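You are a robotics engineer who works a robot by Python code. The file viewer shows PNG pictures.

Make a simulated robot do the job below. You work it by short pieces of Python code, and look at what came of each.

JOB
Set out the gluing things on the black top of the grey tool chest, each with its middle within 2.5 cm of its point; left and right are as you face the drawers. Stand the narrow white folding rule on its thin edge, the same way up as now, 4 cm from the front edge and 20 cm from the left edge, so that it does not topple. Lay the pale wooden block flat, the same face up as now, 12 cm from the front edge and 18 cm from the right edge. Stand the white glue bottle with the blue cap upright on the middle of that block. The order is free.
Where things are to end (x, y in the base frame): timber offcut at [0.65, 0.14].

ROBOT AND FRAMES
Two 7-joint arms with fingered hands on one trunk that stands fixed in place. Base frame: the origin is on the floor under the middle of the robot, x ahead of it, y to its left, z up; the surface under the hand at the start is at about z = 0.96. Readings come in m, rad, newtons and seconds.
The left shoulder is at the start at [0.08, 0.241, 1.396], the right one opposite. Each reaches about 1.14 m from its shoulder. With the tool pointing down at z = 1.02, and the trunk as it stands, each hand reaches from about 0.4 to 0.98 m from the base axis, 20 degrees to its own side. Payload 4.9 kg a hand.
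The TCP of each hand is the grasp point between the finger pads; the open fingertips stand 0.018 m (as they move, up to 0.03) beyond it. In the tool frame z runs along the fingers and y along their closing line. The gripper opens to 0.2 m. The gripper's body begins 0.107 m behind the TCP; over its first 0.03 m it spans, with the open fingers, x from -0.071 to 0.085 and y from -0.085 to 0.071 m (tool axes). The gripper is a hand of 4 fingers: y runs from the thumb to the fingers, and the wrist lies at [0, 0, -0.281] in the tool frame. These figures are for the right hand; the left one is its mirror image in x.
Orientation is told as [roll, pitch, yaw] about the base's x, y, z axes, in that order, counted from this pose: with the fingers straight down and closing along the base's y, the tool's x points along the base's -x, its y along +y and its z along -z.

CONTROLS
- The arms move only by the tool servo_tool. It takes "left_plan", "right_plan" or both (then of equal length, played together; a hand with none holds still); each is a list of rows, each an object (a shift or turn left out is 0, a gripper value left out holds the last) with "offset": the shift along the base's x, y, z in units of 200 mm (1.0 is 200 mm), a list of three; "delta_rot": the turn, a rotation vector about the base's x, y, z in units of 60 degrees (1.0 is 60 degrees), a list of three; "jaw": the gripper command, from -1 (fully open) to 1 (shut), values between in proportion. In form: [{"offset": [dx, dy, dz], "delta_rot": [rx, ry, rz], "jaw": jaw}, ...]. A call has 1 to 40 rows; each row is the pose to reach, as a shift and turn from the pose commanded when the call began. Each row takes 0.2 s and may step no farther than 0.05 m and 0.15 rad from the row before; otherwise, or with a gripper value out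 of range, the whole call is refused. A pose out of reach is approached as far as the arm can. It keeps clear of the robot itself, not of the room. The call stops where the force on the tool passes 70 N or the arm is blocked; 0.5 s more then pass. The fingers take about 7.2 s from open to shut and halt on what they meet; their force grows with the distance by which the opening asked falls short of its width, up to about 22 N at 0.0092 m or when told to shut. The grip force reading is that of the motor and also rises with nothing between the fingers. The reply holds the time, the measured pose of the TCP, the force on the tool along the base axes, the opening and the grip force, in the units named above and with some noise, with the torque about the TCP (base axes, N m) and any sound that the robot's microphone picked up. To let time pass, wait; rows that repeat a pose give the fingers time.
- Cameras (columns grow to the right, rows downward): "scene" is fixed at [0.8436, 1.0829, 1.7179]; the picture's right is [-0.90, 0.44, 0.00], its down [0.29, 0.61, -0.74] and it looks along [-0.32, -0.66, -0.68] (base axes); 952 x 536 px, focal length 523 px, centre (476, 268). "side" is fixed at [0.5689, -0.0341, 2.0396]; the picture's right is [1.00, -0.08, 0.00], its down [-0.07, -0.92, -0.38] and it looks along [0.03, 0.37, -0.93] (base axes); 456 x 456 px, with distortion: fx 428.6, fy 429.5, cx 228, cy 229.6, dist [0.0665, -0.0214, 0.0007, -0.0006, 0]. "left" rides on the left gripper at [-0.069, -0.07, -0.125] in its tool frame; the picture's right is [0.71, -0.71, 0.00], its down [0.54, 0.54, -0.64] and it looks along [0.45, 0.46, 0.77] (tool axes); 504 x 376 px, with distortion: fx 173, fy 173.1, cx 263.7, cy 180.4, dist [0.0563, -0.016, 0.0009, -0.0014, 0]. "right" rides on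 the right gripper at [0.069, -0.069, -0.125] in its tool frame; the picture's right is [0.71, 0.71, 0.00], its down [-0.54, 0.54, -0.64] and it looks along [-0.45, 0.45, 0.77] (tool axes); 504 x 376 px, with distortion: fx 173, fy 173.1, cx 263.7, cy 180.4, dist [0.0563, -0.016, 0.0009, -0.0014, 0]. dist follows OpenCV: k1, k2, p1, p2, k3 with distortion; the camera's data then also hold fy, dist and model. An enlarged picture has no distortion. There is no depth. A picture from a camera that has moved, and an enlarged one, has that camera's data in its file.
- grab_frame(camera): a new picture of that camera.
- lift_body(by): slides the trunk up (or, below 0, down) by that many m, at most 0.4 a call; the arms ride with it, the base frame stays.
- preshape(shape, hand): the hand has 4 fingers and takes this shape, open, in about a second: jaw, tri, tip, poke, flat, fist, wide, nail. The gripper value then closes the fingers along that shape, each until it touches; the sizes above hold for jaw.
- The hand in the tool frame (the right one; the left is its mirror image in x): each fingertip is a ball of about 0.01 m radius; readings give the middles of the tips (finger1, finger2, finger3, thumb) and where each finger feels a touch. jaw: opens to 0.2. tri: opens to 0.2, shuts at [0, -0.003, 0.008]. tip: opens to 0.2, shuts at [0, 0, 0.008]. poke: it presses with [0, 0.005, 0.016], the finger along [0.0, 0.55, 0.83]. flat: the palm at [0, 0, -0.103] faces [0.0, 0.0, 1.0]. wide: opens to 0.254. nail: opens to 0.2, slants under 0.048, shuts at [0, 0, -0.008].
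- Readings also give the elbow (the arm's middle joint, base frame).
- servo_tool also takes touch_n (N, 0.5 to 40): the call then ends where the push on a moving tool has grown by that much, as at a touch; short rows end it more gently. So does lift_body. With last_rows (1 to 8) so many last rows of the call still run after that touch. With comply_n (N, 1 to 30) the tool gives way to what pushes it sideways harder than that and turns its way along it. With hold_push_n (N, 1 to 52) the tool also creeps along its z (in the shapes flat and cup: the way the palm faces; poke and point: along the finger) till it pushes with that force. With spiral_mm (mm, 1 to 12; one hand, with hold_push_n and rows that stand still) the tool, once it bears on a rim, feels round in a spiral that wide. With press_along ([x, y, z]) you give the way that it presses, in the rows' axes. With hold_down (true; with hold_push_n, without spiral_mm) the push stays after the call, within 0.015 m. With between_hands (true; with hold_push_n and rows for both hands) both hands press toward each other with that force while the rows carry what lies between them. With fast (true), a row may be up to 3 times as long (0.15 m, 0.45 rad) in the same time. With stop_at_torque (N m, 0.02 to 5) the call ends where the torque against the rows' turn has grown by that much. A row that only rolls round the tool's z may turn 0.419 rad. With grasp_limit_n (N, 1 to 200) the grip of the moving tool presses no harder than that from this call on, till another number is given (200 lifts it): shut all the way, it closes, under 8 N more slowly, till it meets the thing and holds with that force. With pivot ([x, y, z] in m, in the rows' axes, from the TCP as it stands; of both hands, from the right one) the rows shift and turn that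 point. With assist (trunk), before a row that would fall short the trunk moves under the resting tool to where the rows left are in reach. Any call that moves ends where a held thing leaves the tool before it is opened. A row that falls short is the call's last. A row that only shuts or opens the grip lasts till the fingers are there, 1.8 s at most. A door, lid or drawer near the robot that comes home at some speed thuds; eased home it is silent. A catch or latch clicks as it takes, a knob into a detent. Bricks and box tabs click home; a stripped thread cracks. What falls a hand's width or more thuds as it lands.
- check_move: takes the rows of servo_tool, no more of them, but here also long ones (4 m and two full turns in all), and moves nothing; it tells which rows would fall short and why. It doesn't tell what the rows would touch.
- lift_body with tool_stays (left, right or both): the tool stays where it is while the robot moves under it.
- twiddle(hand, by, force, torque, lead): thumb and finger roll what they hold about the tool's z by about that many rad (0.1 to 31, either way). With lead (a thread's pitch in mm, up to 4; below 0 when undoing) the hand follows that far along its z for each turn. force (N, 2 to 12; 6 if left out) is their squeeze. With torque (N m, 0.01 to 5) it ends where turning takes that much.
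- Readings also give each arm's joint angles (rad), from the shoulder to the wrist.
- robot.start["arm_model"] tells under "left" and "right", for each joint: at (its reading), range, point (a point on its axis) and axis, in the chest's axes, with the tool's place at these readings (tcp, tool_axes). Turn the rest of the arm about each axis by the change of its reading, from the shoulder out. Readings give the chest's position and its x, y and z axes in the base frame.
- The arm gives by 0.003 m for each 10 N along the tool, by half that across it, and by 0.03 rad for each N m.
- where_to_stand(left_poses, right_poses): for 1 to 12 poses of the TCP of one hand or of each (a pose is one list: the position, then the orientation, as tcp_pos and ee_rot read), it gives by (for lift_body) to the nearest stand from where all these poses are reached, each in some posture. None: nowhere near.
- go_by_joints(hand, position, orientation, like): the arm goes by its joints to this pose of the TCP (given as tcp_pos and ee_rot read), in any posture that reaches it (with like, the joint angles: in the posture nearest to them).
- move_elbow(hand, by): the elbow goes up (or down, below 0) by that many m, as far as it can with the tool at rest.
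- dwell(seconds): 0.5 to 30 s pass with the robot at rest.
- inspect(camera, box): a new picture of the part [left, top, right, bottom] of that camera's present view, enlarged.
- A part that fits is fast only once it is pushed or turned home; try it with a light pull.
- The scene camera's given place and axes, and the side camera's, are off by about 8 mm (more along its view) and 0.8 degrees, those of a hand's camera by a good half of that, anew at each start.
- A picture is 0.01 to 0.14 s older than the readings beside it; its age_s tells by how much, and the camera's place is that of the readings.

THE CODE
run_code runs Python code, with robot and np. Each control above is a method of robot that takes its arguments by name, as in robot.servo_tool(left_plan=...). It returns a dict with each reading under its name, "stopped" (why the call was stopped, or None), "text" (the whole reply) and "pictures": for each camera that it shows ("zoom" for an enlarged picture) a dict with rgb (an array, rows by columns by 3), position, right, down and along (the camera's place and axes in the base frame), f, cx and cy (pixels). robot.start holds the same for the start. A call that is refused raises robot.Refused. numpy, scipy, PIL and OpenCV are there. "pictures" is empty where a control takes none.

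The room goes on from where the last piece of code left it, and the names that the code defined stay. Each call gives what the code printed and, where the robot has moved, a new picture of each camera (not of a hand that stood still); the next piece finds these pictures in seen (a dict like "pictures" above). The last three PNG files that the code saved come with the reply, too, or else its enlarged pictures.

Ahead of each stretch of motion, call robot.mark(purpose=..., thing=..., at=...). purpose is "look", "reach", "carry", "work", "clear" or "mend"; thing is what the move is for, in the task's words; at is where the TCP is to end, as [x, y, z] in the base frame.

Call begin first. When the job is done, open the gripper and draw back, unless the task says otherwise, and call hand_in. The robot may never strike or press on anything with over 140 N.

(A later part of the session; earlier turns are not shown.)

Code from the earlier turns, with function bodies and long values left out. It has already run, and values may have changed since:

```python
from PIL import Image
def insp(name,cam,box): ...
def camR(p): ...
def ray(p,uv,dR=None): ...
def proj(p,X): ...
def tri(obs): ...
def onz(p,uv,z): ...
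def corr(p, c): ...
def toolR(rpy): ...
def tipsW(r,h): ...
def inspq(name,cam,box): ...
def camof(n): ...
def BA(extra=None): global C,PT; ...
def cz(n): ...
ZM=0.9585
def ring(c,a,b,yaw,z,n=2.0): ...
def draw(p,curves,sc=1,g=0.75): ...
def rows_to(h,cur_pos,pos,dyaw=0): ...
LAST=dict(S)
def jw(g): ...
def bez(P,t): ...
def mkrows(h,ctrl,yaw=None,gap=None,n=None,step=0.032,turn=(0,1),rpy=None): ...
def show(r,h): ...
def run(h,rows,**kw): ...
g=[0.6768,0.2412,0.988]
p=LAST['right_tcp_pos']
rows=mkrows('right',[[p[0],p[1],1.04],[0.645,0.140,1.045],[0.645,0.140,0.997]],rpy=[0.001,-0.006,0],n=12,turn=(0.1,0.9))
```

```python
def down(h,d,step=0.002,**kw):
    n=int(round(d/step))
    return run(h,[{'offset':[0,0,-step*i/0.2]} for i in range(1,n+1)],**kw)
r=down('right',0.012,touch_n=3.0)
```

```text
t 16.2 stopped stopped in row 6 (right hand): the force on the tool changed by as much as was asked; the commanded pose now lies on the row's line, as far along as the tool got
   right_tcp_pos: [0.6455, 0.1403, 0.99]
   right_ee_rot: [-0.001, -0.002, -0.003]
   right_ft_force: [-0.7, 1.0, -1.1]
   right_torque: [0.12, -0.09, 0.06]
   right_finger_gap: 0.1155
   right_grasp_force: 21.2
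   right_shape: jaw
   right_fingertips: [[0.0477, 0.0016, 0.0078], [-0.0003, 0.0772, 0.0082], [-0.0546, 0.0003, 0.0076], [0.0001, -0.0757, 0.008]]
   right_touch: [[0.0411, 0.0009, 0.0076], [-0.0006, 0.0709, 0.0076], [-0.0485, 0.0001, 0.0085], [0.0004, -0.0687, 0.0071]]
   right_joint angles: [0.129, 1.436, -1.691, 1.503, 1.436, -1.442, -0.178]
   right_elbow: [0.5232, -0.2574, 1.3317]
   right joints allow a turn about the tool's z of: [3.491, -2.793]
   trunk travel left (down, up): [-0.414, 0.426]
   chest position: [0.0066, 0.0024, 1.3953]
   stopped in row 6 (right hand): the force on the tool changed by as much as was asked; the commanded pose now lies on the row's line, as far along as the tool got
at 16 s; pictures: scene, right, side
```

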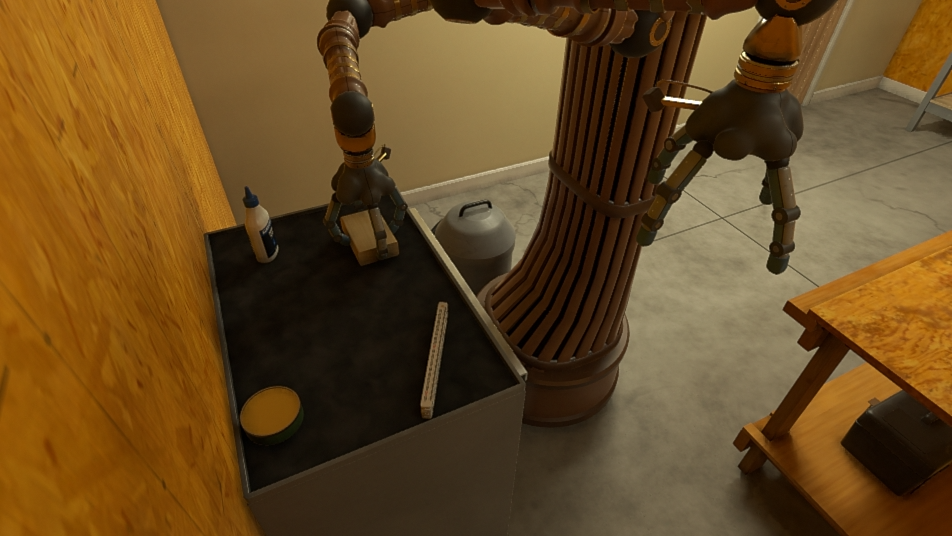

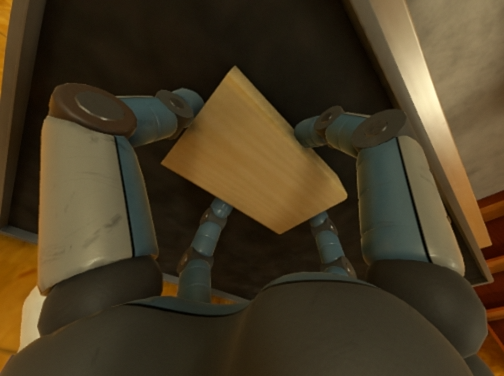

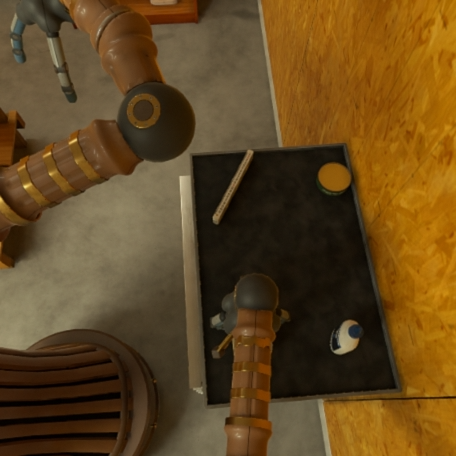

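```python
robot.mark(purpose='clear',thing='pale wooden block',at=[0.645,0.140,0.99])
r=run('right',[{'jaw':jw(0.165)}]*2)
BOT=np.array([0.8656,0.0852]);BY=-22.8
def absrows(h,rows): return np.array([x['offset'] for x in rows])*0.2+LAST[h+'_tcp_pos']
p=LAST['right_tcp_pos']
rows=mkrows('right',[[p[0],p[1],1.14],[p[0],p[1],1.25],[BOT[0]-0.02,BOT[1],1.23],[BOT[0],BOT[1],1.17]],yaw=BY,gap=lambda u:0.165 if u<0.18 else 0.11,turn=(0.2,0.95))
print(np.c_[absrows('right',rows),[x['jaw'] for x in rows]]);print(robot.check_move(right_plan=rows)['text'])
```

```text
t 18.3 stopped None
   right_tcp_pos: [0.6449, 0.1391, 0.9886]
   right_ee_rot: [-0.003, -0.002, -0.003]
   right_ft_force: [0.2, 0.2, 0.4]
   right_mean force: [0.06, 0.17, -0.04]
   right_torque: [0.01, 0.0, 0.01]
   right_finger_gap: 0.1658
   right_grasp_force: 0.1
   right_shape: jaw
   right_fingertips: [[0.0917, -0.0009, 0.0076], [0.0, 0.0926, 0.0084], [-0.0927, -0.0004, 0.0083], [-0.0002, -0.0919, 0.008]]
   right_joint angles: [0.127, 1.436, -1.691, 1.501, 1.438, -1.445, -0.18]
   right_elbow: [0.5232, -0.2574, 1.3317]
   right joints allow a turn about the tool's z of: [3.491, -2.793]
   trunk travel left (down, up): [-0.414, 0.426]
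   chest position: [0.0064, 0.0022, 1.3954]
[[ 0.6449  0.1391  0.9916 -0.65  ]
 [ 0.6449  0.1391  1.     -0.65  ]
 [ 0.645   0.1391  1.0133 -0.65  ]
 [ 0.6452  0.139   1.031  -0.65  ]
 [ 0.6459  0.1388  1.0522 -0.65  ]
 [ 0.6477  0.1384  1.0765 -0.1   ]
 [ 0.6514  0.1374  1.103  -0.1   ]
 [ 0.6585  0.1355  1.1306 -0.1   ]
 [ 0.6706  0.1323  1.1576 -0.1   ]
 [ 0.689   0.1274  1.1812 -0.1   ]
 [ 0.7132  0.1211  1.1985 -0.1   ]
 [ 0.7403  0.1141  1.2085 -0.1   ]
 [ 0.7678  0.1072  1.2122 -0.1   ]
 [ 0.7937  0.1007  1.2109 -0.1   ]
 [ 0.8168  0.0951  1.206  -0.1   ]
 [ 0.8362  0.0906  1.1984 -0.1   ]
 [ 0.8509  0.0875  1.1893 -0.1   ]
 [ 0.8602  0.0858  1.18   -0.1   ]
 [ 0.8645  0.0852  1.1727 -0.1   ]
 [ 0.8656  0.0852  1.17   -0.1   ]]
every row is in reach
right fingertips at the last pose, as now bent (base frame): [[0.781, 0.12, 1.162], [0.901, 0.17, 1.162], [0.952, 0.049, 1.162], [0.83, 0.0, 1.162]]
at 18 s; pictures: scene, right, side
```

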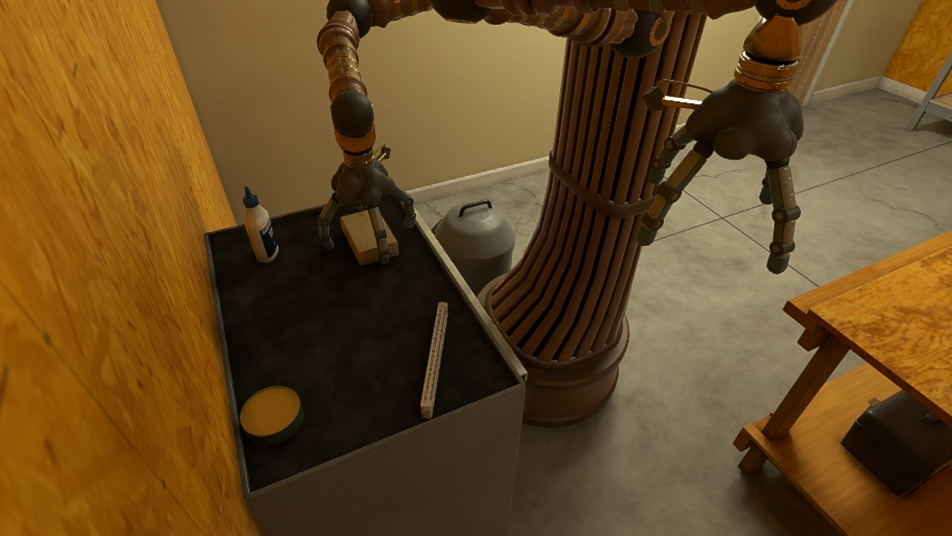

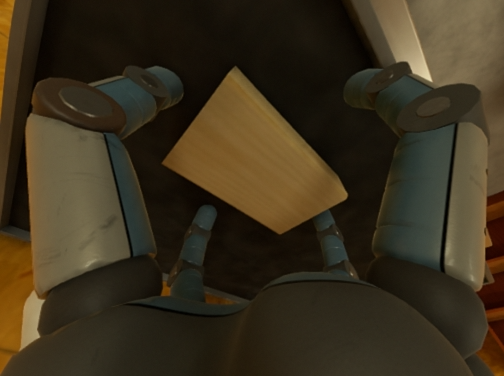

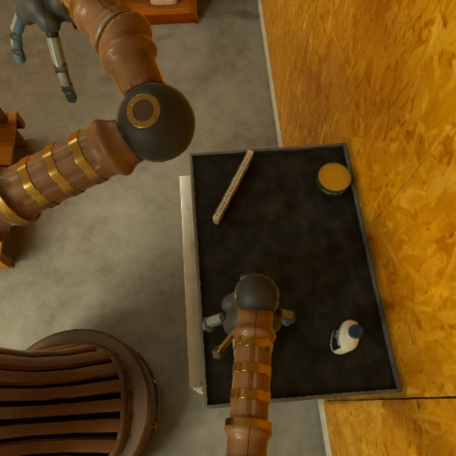

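```python
robot.mark(purpose='reach',thing='white glue bottle',at=[0.8656,0.0852,1.05])
r=run('right',rows)
a=inspq('r_bo2','right',[170,100,370,290]);b=inspq('sc_bo2','scene',[200,120,420,280]);c=inspq('si_b3','side',[215,270,305,360])
cur=[ring(BOT,0.023,0.0335,np.radians(BY),ZM+h,2.3) for h in (0.005,0.09)]+[ring(BOT,0.0148,0.0148,0,ZM+0.149),ring(BOT,0.003,0.003,0,1.1346)]
def rect(c,a,b,yaw,z):
    q=np.array([[a,b],[-a,b],[-a,-b],[a,-b],[a,b]]);cs,sn=np.cos(yaw),np.sin(yaw)
    return np.c_[c[0]+q[:,0]*cs-q[:,1]*sn,c[1]+q[:,0]*sn+q[:,1]*cs,np.full(5,z)]
bl=[rect([0.65,0.14],0.0445,0.0707,0,0.9972)]
Image.fromarray(draw(cz('r_bo2'),cur,2)).save('m1.png');Image.fromarray(draw(cz('sc_bo2'),cur+bl,1.3)).save('m2.png');Image.fromarray(draw(cz('si_b3'),bl,1.5)).save('m3.png')
```

```text
t 23.3 stopped None
   right_tcp_pos: [0.866, 0.083, 1.1713]
   right_ee_rot: [-0.001, 0.0, -0.396]
   right_ft_force: [-0.1, 0.5, 0.1]
   right_torque: [0.0, 0.03, 0.0]
   right_finger_gap: 0.1102
   right_grasp_force: 0.1
   right_shape: jaw
   right_fingertips: [[0.0651, 0.0003, 0.0079], [0.0002, 0.065, 0.0082], [-0.0656, -0.0001, 0.0081], [-0.0001, -0.0654, 0.0082]]
   right_joint angles: [-0.094, 1.627, -1.51, 0.62, 1.552, -1.648, -0.461]
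   right_elbow: [0.5207, -0.154, 1.4248]
   right joints allow a turn about the tool's z of: [3.491, -2.443]
   trunk travel left (down, up): [-0.414, 0.426]
   chest position: [0.007, 0.0022, 1.3949]
at 23 s; pictures: scene, right, side, m1.png, m2.png, m3.png
```

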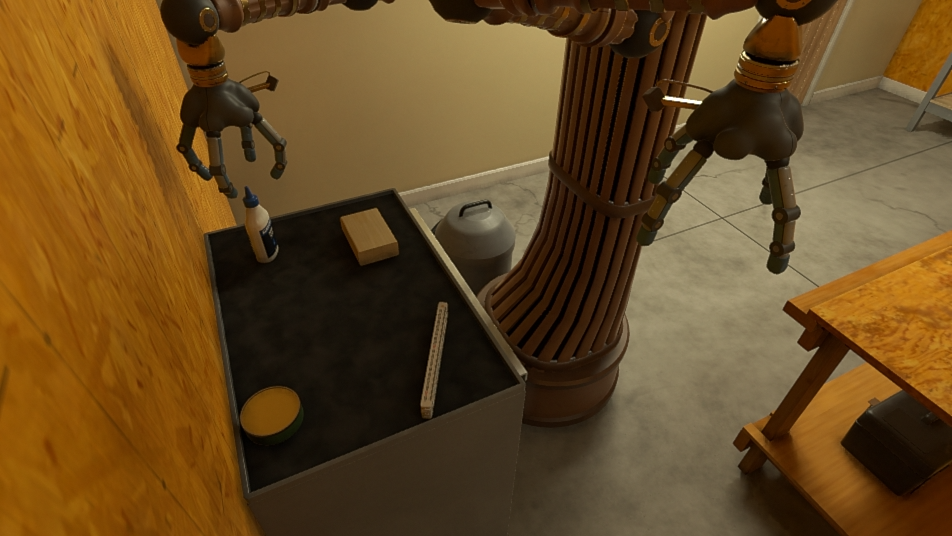

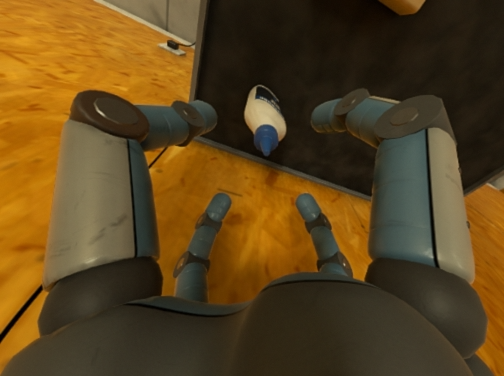

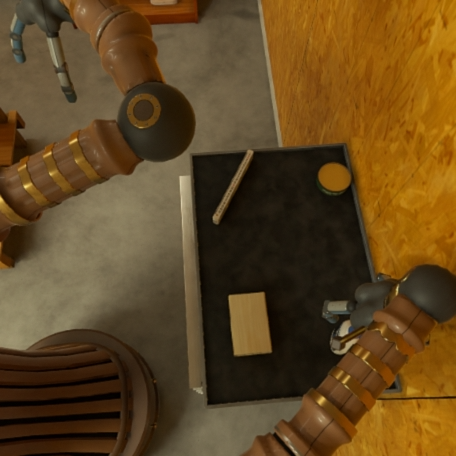

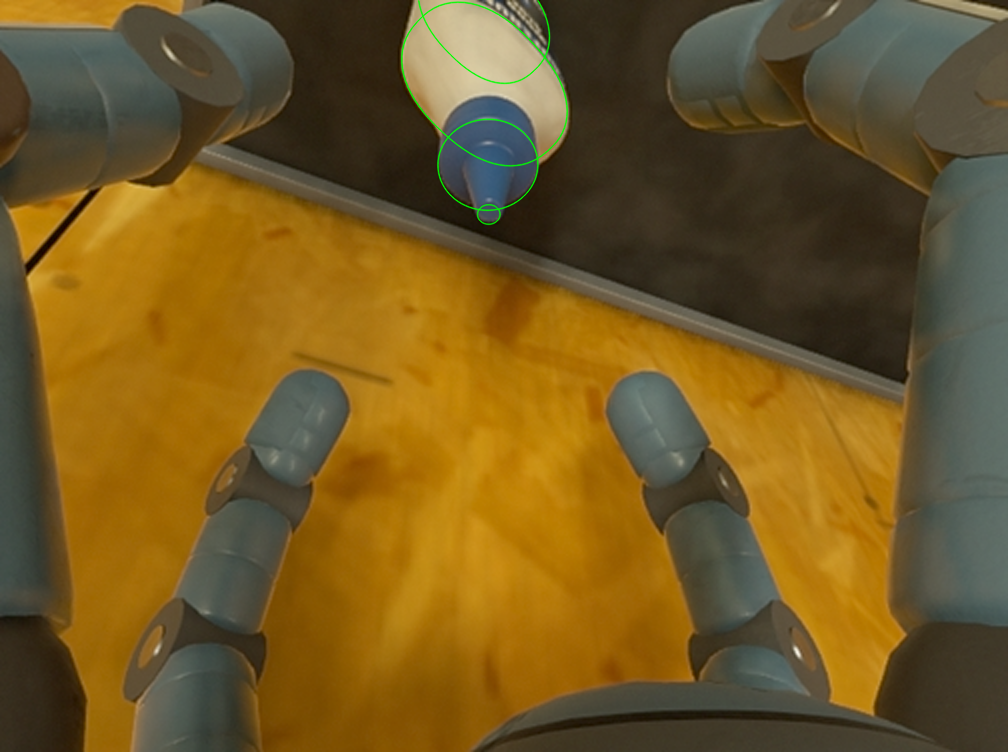

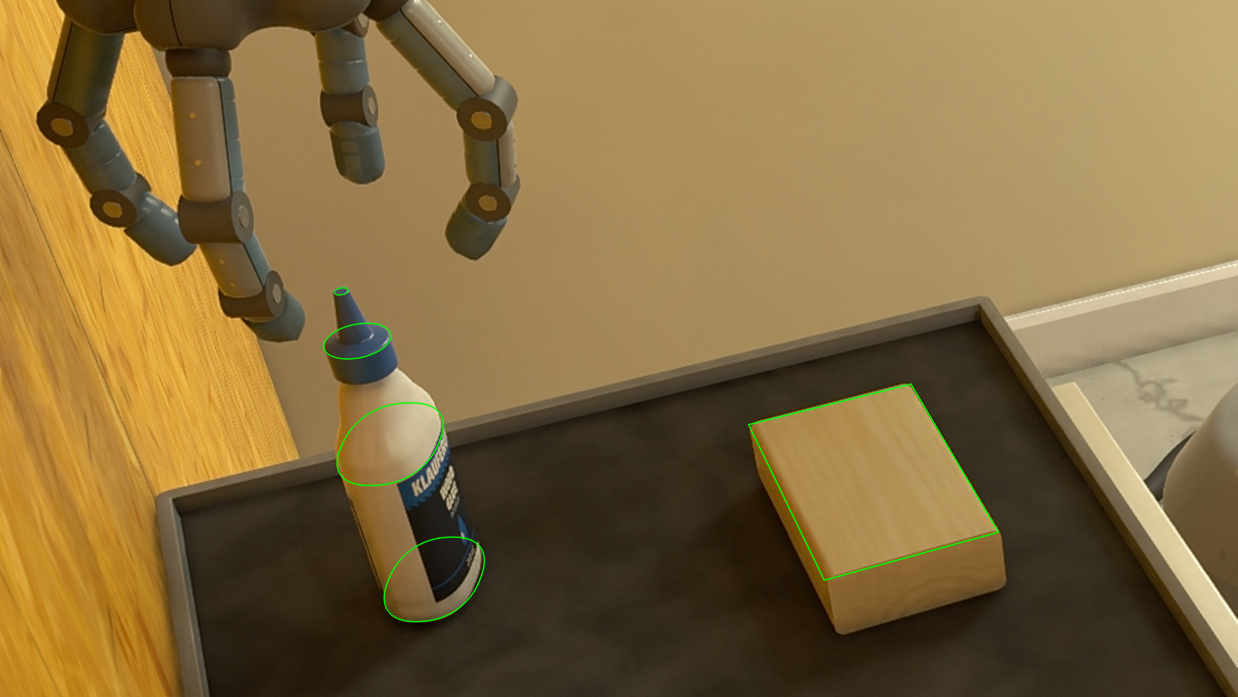

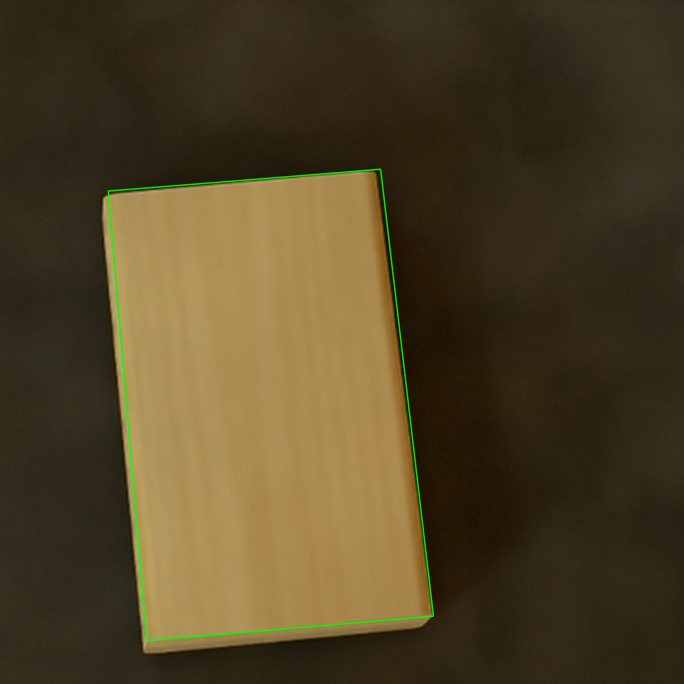

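```python
r=run('right',mkrows('right',[[BOT[0],BOT[1]-0.0005,1.047]],yaw=BY,gap=0.10,n=9))
a=inspq('r_bo3','right',[150,90,380,300]);b=inspq('sc_bo3','scene',[190,140,340,280])
Image.fromarray(draw(cz('r_bo3'),cur,2)).save('m1.png');Image.fromarray(draw(cz('sc_bo3'),cur,1.0)).save('m2.png')
```

```text
t 25.4 stopped None
   right_tcp_pos: [0.8641, 0.0883, 1.0459]
   right_ee_rot: [-0.001, 0.002, -0.395]
   right_ft_force: [0.0, -0.5, -0.1]
   right_torque: [-0.01, -0.01, 0.01]
   right_finger_gap: 0.1
   right_grasp_force: 0.0
   right_shape: jaw
   right_fingertips: [[0.0605, -0.0004, 0.0078], [0.0004, 0.0586, 0.0078], [-0.0596, -0.0001, 0.0072], [0.0005, -0.0597, 0.0079]]
   right_joint angles: [-0.11, 1.48, -1.538, 0.595, 1.492, -1.511, -0.469]
   right_elbow: [0.5165, -0.1502, 1.3576]
   right joints allow a turn about the tool's z of: [3.491, -2.443]
   trunk travel left (down, up): [-0.414, 0.426]
   chest position: [0.007, 0.0028, 1.3975]
at 25 s; pictures: scene, right, side, m1.png, m2.png
```

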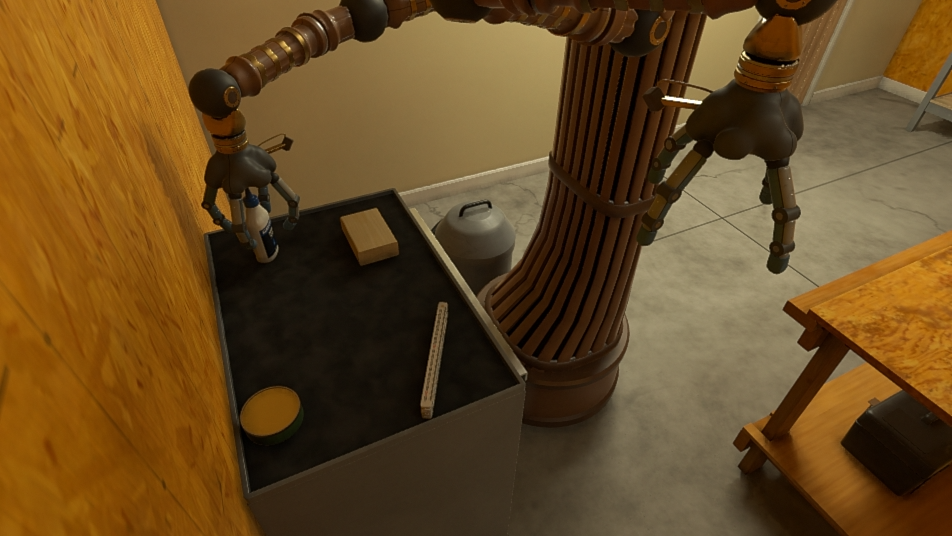

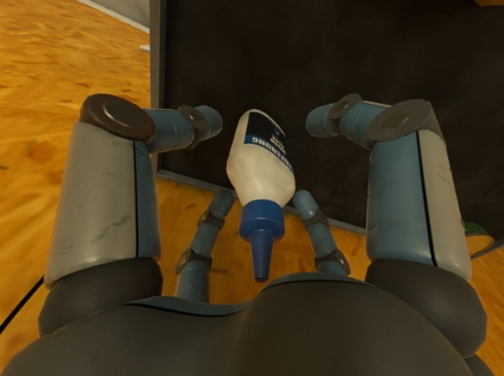

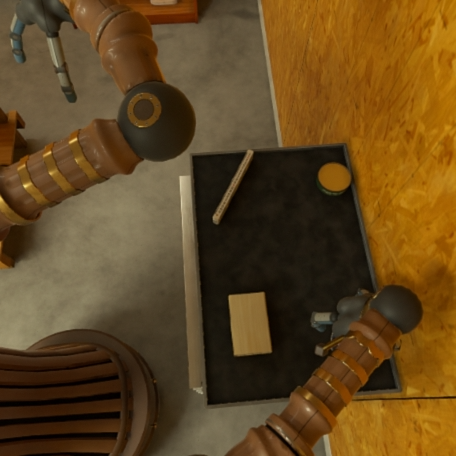

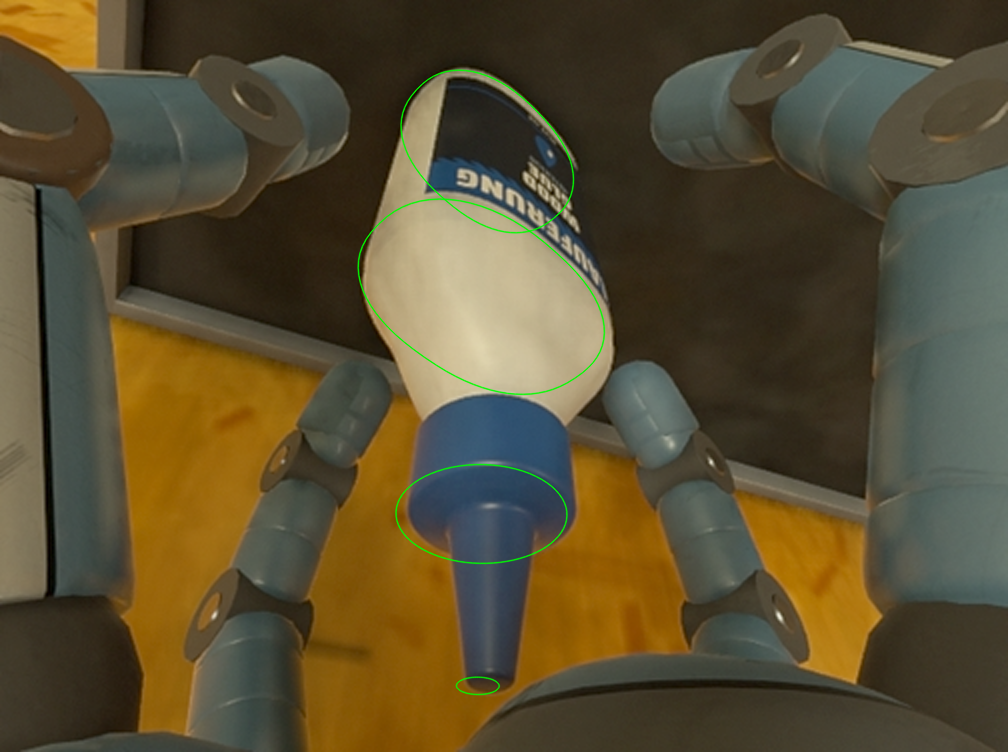

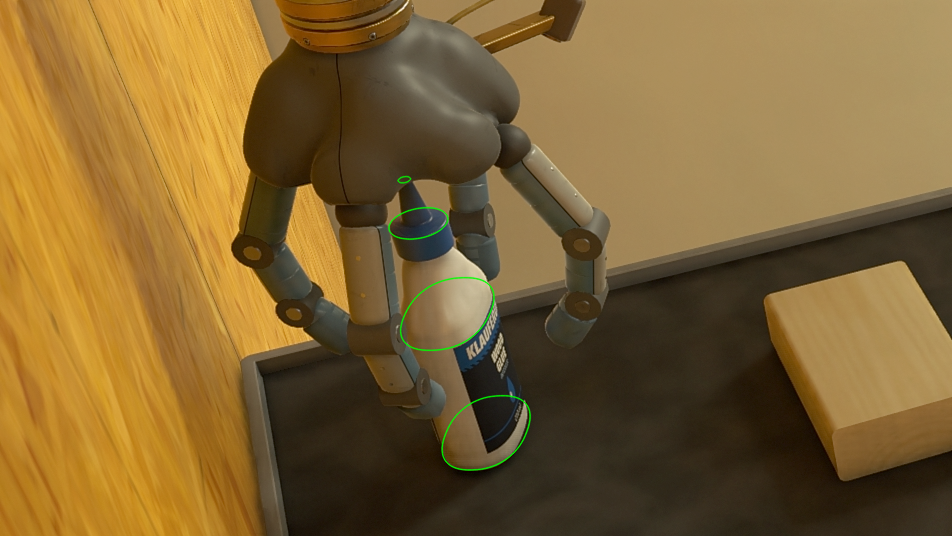

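```python
r=run('right',[{'offset':[0.001/0.2,-0.0015/0.2,0],'jaw':1.0}]*3,grasp_limit_n=12)
```

```text
t 26.5 stopped None
   right_tcp_pos: [0.8656, 0.0854, 1.0453]
   right_ee_rot: [-0.001, 0.002, -0.395]
   right_ft_force: [-0.3, 0.6, 0.4]
   right_mean force: [0.08, -0.37, 0.3]
   right_torque: [0.04, 0.01, 0.02]
   right_finger_gap: 0.0724
   right_grasp_force: 0.1
   right_shape: jaw
   right_fingertips: [[0.047, -0.0004, 0.008], [0.0001, 0.044, 0.0079], [-0.045, 0.0004, 0.0082], [0.0, -0.0463, 0.0075]]
   right_joint angles: [-0.106, 1.478, -1.538, 0.595, 1.491, -1.51, -0.471]
   right_elbow: [0.5177, -0.1526, 1.3616]
   right joints allow a turn about the tool's z of: [3.491, -2.443]
   trunk travel left (down, up): [-0.414, 0.426]
   chest position: [0.007, 0.0029, 1.3975]
at 27 s; pictures: scene, right, side
```

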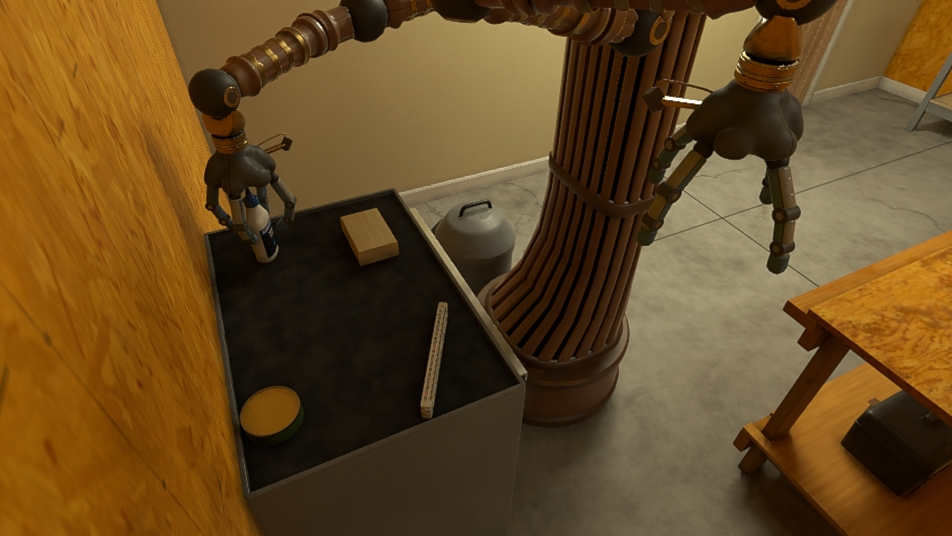

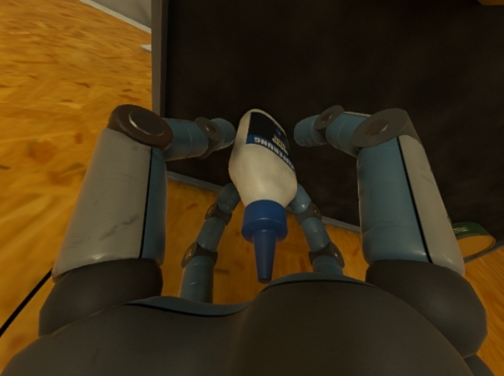

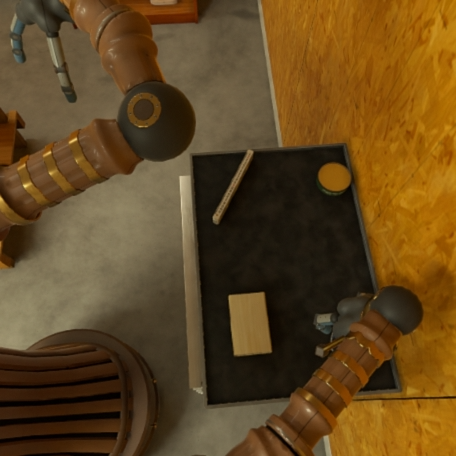

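```python
r=run('right',[{'jaw':1.0}]*2,grasp_limit_n=12)
```

```text
t 27.7 stopped None
   right_tcp_pos: [0.8658, 0.0853, 1.0455]
   right_ee_rot: [-0.001, 0.002, -0.396]
   right_ft_force: [0.5, 0.4, 0.6]
   right_mean force: [0.1, 0.13, -0.07]
   right_torque: [0.0, 0.01, -0.02]
   right_finger_gap: 0.056
   right_grasp_force: 6.5
   right_shape: jaw
   right_fingertips: [[0.0305, 0.0006, 0.0093], [0.0004, 0.0408, 0.0076], [-0.0288, -0.0001, 0.0092], [0.0004, -0.043, 0.007]]
   right_touch: [[0.0219, -0.0002, 0.0091], -, [-0.0191, -0.0008, 0.0097], -]
   right_joint angles: [-0.106, 1.48, -1.538, 0.595, 1.491, -1.51, -0.471]
   right_elbow: [0.5177, -0.1526, 1.3616]
   right joints allow a turn about the tool's z of: [3.491, -2.443]
   trunk travel left (down, up): [-0.414, 0.426]
   chest position: [0.007, 0.0028, 1.3975]
at 28 s; pictures: scene, right, side
```

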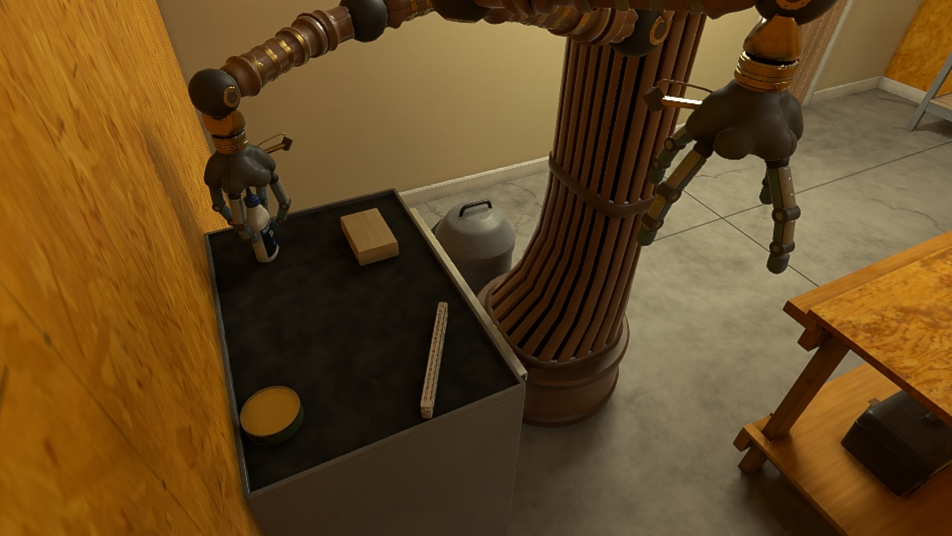

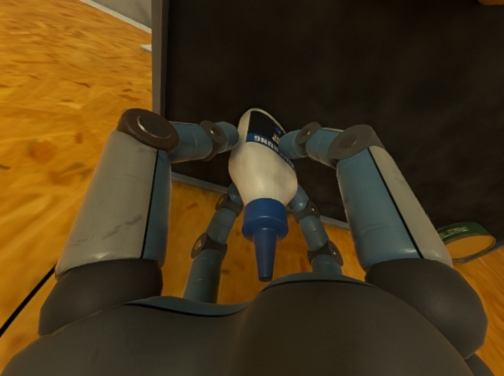

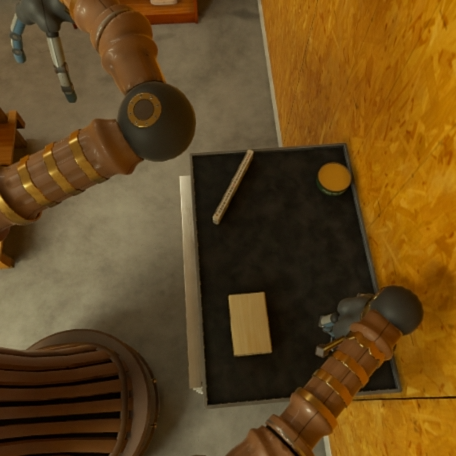

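```python
r=robot.dwell(seconds=0.6);LAST.update(r);show(r,'right')
```

```text
t 28.4 stopped None
   right_tcp_pos: [0.867, 0.0859, 1.0442]
   right_ee_rot: [-0.001, 0.002, -0.396]
   right_ft_force: [0.2, 0.7, -0.8]
   right_mean force: [0.01, -0.14, 0.08]
   right_torque: [-0.04, 0.01, 0.01]
   right_finger_gap: 0.0552
   right_grasp_force: 12.3
   right_shape: jaw
   right_fingertips: [[0.0294, -0.0002, 0.0068], [0.0003, 0.0393, 0.0073], [-0.0255, 0.0004, 0.0084], [0.0004, -0.0396, 0.0076]]
   right_touch: [[0.0223, -0.0002, 0.0069], [0.001, 0.0319, 0.0067], [-0.0181, -0.0001, 0.0081], [0.0013, -0.0327, 0.0084]]
   right_joint angles: [-0.106, 1.478, -1.538, 0.597, 1.491, -1.51, -0.471]
   right_elbow: [0.5177, -0.1526, 1.3616]
   trunk travel left (down, up): [-0.414, 0.426]
   chest position: [0.0072, 0.0029, 1.3975]
at 28 s; pictures: scene, side
```

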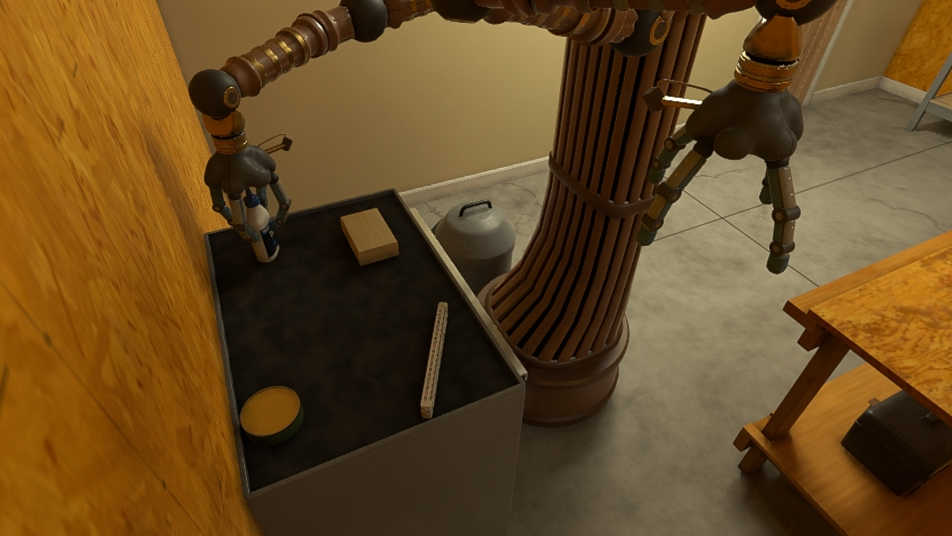

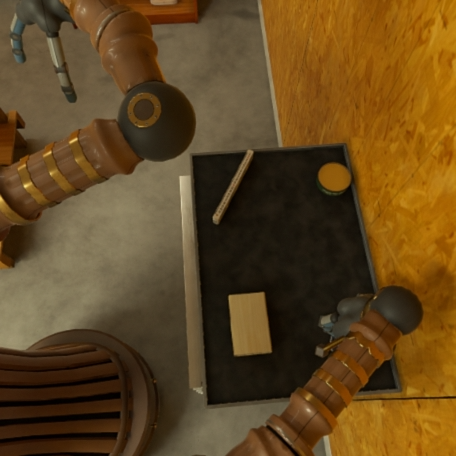

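```python
robot.mark(purpose='carry',thing='white glue bottle',at=[0.651,0.139,1.084])
LAST['right_tcp_pos']=[0.866,0.0855,1.045]
p=LAST['right_tcp_pos']
rows=mkrows('right',[[p[0],p[1],1.14],[0.651,0.139,1.175],[0.651,0.139,1.096]],n=18)
print(absrows('right',rows)[[3,6,9,12,15]])
r=run('right',rows)
b=inspq('sc_bo4','scene',[290,120,430,280])
Image.fromarray(draw(cz('sc_bo4'),[rect([0.649,0.1395],0.0445,0.0707,0,0.9972),ring([0.649,0.1395],0.021,0.033,np.radians(BY),0.9972,2.3)],1.3)).save('m2.png')
```

```text
[[0.8559 0.088  1.0792]
 [0.8115 0.0991 1.1174]
 [0.7459 0.1154 1.1379]
 [0.6828 0.1311 1.1341]
 [0.6522 0.1387 1.1057]]
t 33.0 stopped None
   right_tcp_pos: [0.6512, 0.1389, 1.0966]
   right_ee_rot: [-0.001, 0.002, -0.396]
   right_ft_force: [0.1, 0.2, -2.9]
   right_torque: [0.0, -0.02, 0.01]
   right_finger_gap: 0.0559
   right_grasp_force: 11.8
   right_shape: jaw
   right_fingertips: [[0.0294, -0.0002, 0.0068], [0.0003, 0.0393, 0.0073], [-0.0255, 0.0004, 0.0084], [0.0007, -0.0395, 0.0071]]
   right_touch: [[0.0217, -0.0005, 0.0069], [0.0008, 0.0325, 0.0076], [-0.0187, -0.0008, 0.008], [0.0007, -0.0331, 0.007]]
   right_joint angles: [0.14, 1.552, -1.58, 1.525, 1.55, -1.559, 0.211]
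   right_elbow: [0.5276, -0.2617, 1.3858]
   right joints allow a turn about the tool's z of: [2.793, -3.142]
   trunk travel left (down, up): [-0.414, 0.426]
   chest position: [0.0069, 0.0037, 1.3961]
at 33 s; pictures: scene, right, side, m2.png
```

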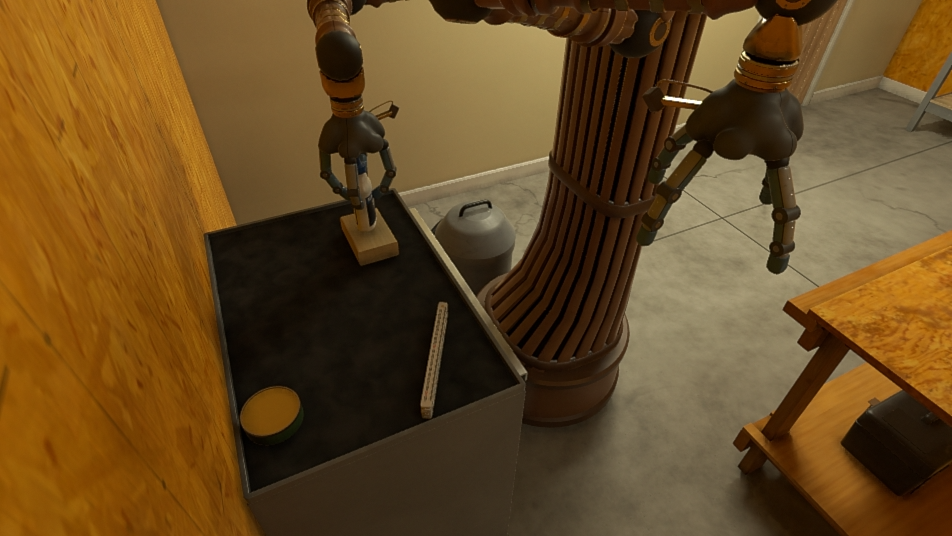

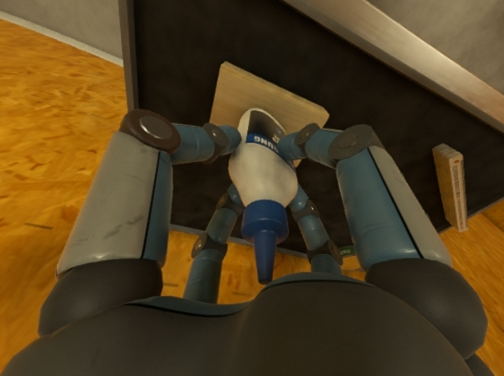

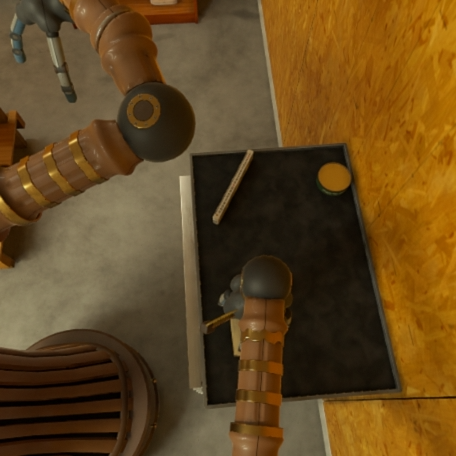

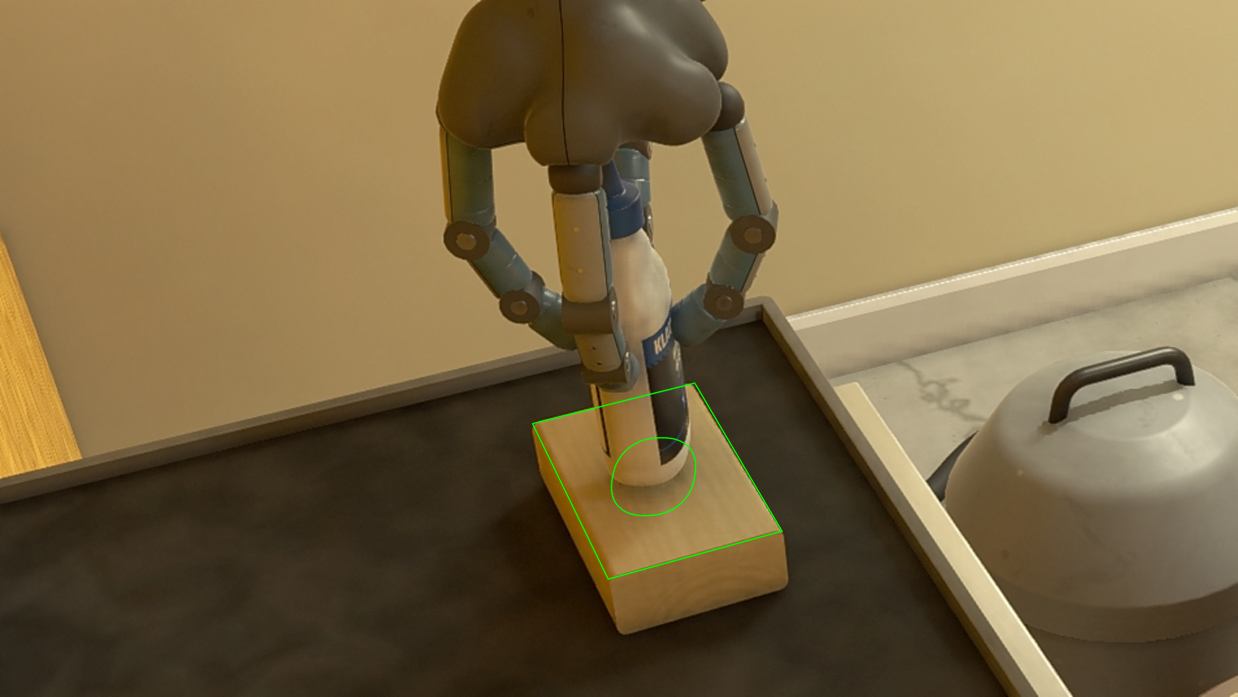

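```python
r=down('right',0.018,touch_n=3.5)
```

```text
t 35.3 stopped stopped in row 9 (right hand): the force on the tool changed by as much as was asked; the commanded pose now lies on the row's line, as far along as the tool got
   right_tcp_pos: [0.6507, 0.1387, 1.0837]
   right_ee_rot: [-0.001, 0.002, -0.396]
   right_ft_force: [-0.2, 0.8, -0.9]
   right_torque: [0.0, -0.01, 0.0]
   right_finger_gap: 0.0561
   right_grasp_force: 11.4
   right_shape: jaw
   right_fingertips: [[0.0294, -0.0002, 0.0068], [0.0003, 0.0393, 0.0073], [-0.0255, 0.0004, 0.0084], [0.0007, -0.0395, 0.0071]]
   right_touch: [[0.022, -0.0003, 0.0075], [0.0014, 0.0321, 0.0067], [-0.0192, 0.0008, 0.0079], [0.001, -0.033, 0.0063]]
   right_joint angles: [0.14, 1.532, -1.588, 1.525, 1.529, -1.55, 0.211]
   right_elbow: [0.5242, -0.2634, 1.3766]
   right joints allow a turn about the tool's z of: [2.793, -3.142]
   trunk travel left (down, up): [-0.413, 0.427]
   chest position: [0.0069, 0.0037, 1.396]
   stopped in row 9 (right hand): the force on the tool changed by as much as was asked; the commanded pose now lies on the row's line, as far along as the tool got
at 35 s; pictures: scene, right, side
```

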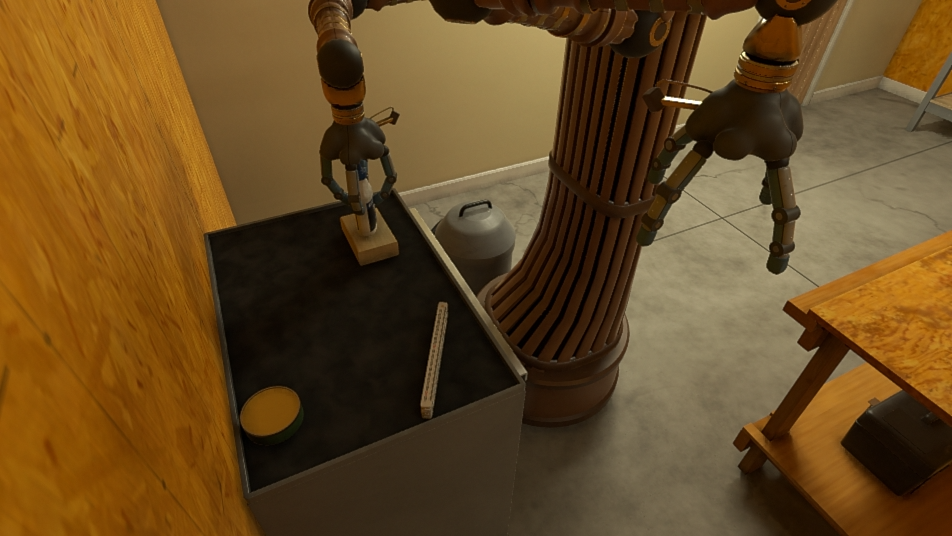

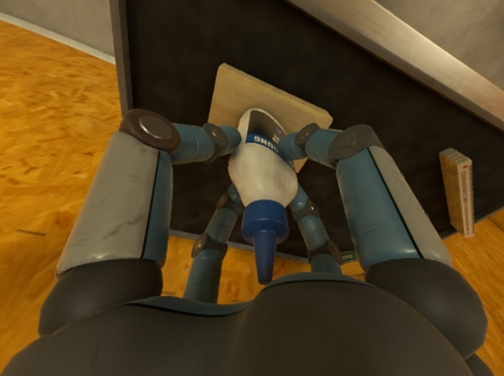

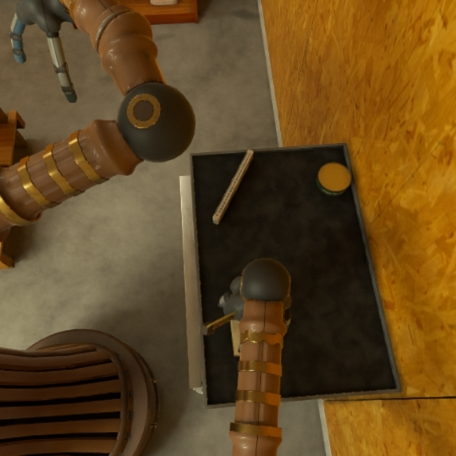

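```python
end=[0.61,-0.04,1.29]
robot.mark(purpose='clear',thing='white glue bottle',at=end)
r=run('right',[{'jaw':jw(0.105)}]*2)
assert r['right_finger_gap']>0.095
p=LAST['right_tcp_pos']
rows=mkrows('right',[[p[0],p[1],1.22],[p[0],p[1],1.27],[p[0],p[1],1.295],end],gap=0.17)
print(absrows('right',rows));t=robot.check_move(right_plan=rows)['text'];print(t)
A=absrows('right',rows);lat=np.linalg.norm(A[:,:2]-np.array(p[:2]),axis=1)
assert lat[A[:,2]<1.205].max()<0.012 and t.startswith('every')
r=run('right',rows)
```

```text
t 36.9 stopped None
   right_tcp_pos: [0.6518, 0.138, 1.0839]
   right_ee_rot: [-0.001, 0.002, -0.395]
   right_ft_force: [-0.2, -0.3, 0.5]
   right_mean force: [-0.09, 0.16, -0.16]
   right_torque: [0.01, 0.05, 0.03]
   right_finger_gap: 0.1053
   right_grasp_force: 0.1
   right_shape: jaw
   right_fingertips: [[0.0612, 0.0006, 0.0082], [0.0005, 0.0624, 0.0079], [-0.062, 0.001, 0.0079], [-0.0002, -0.0629, 0.0075]]
   right_joint angles: [0.141, 1.531, -1.588, 1.525, 1.529, -1.55, 0.209]
   right_elbow: [0.5262, -0.2628, 1.3773]
   right joints allow a turn about the tool's z of: [2.793, -3.142]
   trunk travel left (down, up): [-0.413, 0.427]
   chest position: [0.0067, 0.0036, 1.3961]
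[[ 0.6518  0.138   1.0874]
 [ 0.6518  0.138   1.0974]
 [ 0.6518  0.138   1.1131]
 [ 0.6518  0.138   1.1334]
 [ 0.6518  0.1379  1.1577]
 [ 0.6517  0.1375  1.185 ]
 [ 0.6513  0.136   1.2144]
 [ 0.65    0.1305  1.2446]
 [ 0.6461  0.1136  1.2699]
 [ 0.6397  0.0865  1.2826]
 [ 0.6331  0.0583  1.2877]
 [ 0.6269  0.0318  1.2898]
 [ 0.6213  0.0082  1.2905]
 [ 0.6167 -0.0116  1.2905]
 [ 0.6131 -0.0268  1.2903]
 [ 0.6108 -0.0366  1.2901]
 [ 0.61   -0.04    1.29  ]]
every row is in reach
right fingertips at the last pose, as now bent (base frame): [[0.552, -0.016, 1.28], [0.634, 0.018, 1.28], [0.667, -0.064, 1.28], [0.585, -0.098, 1.28]]
t 40.6 stopped None
   right_tcp_pos: [0.6097, -0.039, 1.288]
   right_ee_rot: [0.001, 0.0, -0.395]
   right_ft_force: [0.7, -0.6, -0.6]
   right_torque: [0.03, -0.01, -0.02]
   right_finger_gap: 0.1702
   right_grasp_force: 0.1
   right_shape: jaw
   right_fingertips: [[0.094, -0.0003, 0.0083], [0.0002, 0.094, 0.0085], [-0.0949, 0.0004, 0.0085], [0.0, -0.0953, 0.0077]]
   right_joint angles: [0.538, 1.787, -1.351, 1.843, 1.838, -1.717, 0.173]
   right_elbow: [0.4757, -0.4286, 1.4992]
   right joints allow a turn about the tool's z of: [2.967, -3.142]
   trunk travel left (down, up): [-0.413, 0.427]
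   chest position: [0.006, 0.0015, 1.3944]
at 41 s; pictures: scene, right, side
```

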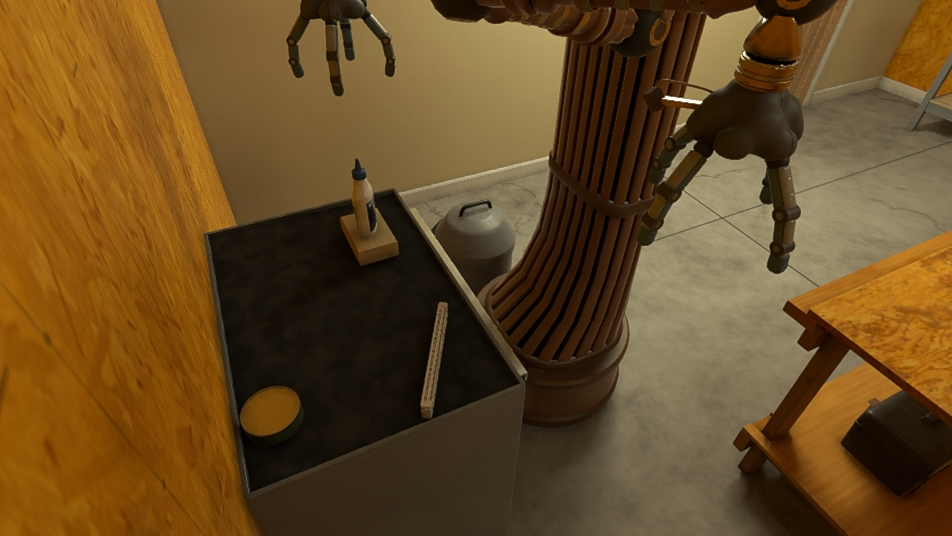

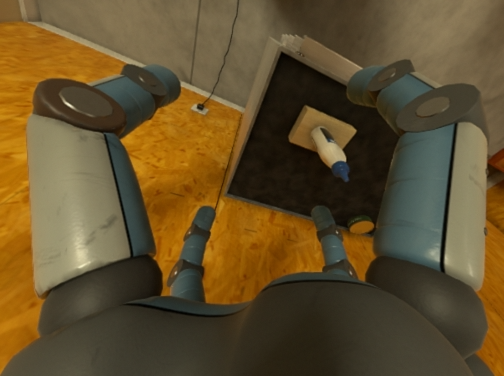

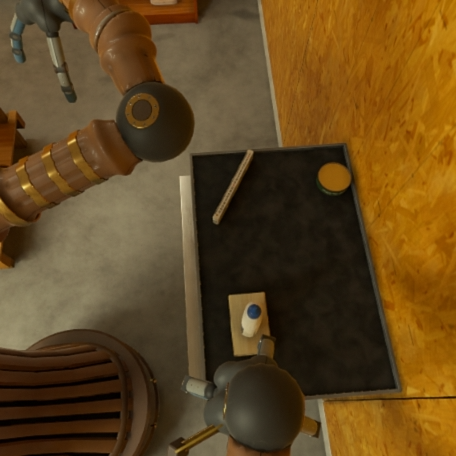

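```python
RC=np.mean([PT[k] for k in ['r10a','r10b','r210a','r210b']],0);d=PT['r210a']+PT['r210b']-PT['r10a']-PT['r10b'];RY=np.degrees(np.arctan2(d[1],d[0]));print(RC,RY,np.linalg.norm(d)/2)
def rule_curves(c,yaw,dz=0): return [rect(c,0.1175,0.008,np.radians(yaw),z+dz) for z in (0.9936,ZM)]
inspq('sc_r2','scene',[380,290,500,430]);inspq('si_r2','side',[190,140,280,230])
Image.fromarray(np.hstack([draw(cz('sc_r2'),rule_curves(RC,RY),1.7)[:900,500:1100],draw(cz('si_r2'),rule_curves(RC,RY),2)[:900]])).save('m1.png')
p0=np.array(LAST['left_tcp_pos'])
pl=rows_to('left',p0,[RC[0],RC[1],1.06],RY)+rows_to('left',p0,[RC[0],RC[1],0.99],RY)+rows_to('left',p0,[0.568,0.44,1.02],90)+rows_to('left',p0,[0.568,0.44,0.99],90)+rows_to('left',p0,[0.568,0.44,1.15],90)
print(robot.check_move(left_plan=pl)['text'])
pr_=rows_to('right',np.array(LAST['right_tcp_pos']),[0.60,-0.24,1.29],0)*5
print(robot.check_move(left_plan=pl,right_plan=pr_)['text'])
print(LAST['left_elbow'],LAST['left_joint angles'])
```

```text
[0.644  0.5206 0.9936] 60.08891449108551 0.2348520311772234
every row is in reach
left fingertips at the last pose, as now bent (base frame): [[0.568, 0.548, 1.142], [0.458, 0.438, 1.142], [0.568, 0.328, 1.143], [0.678, 0.438, 1.143]]
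every row is in reach
left fingertips at the last pose, as now bent (base frame): [[0.568, 0.548, 1.142], [0.458, 0.438, 1.142], [0.568, 0.328, 1.143], [0.678, 0.438, 1.143]]
right fingertips at the last pose, as now bent (base frame): [[0.513, -0.204, 1.282], [0.636, -0.154, 1.281], [0.688, -0.277, 1.282], [0.563, -0.328, 1.282]]
[0.4963, 0.3402, 1.528] [0.14, 1.85, 1.328, 1.988, -1.923, -1.674, -0.609]
at 41 s; pictures: scene, side, m1.png
```

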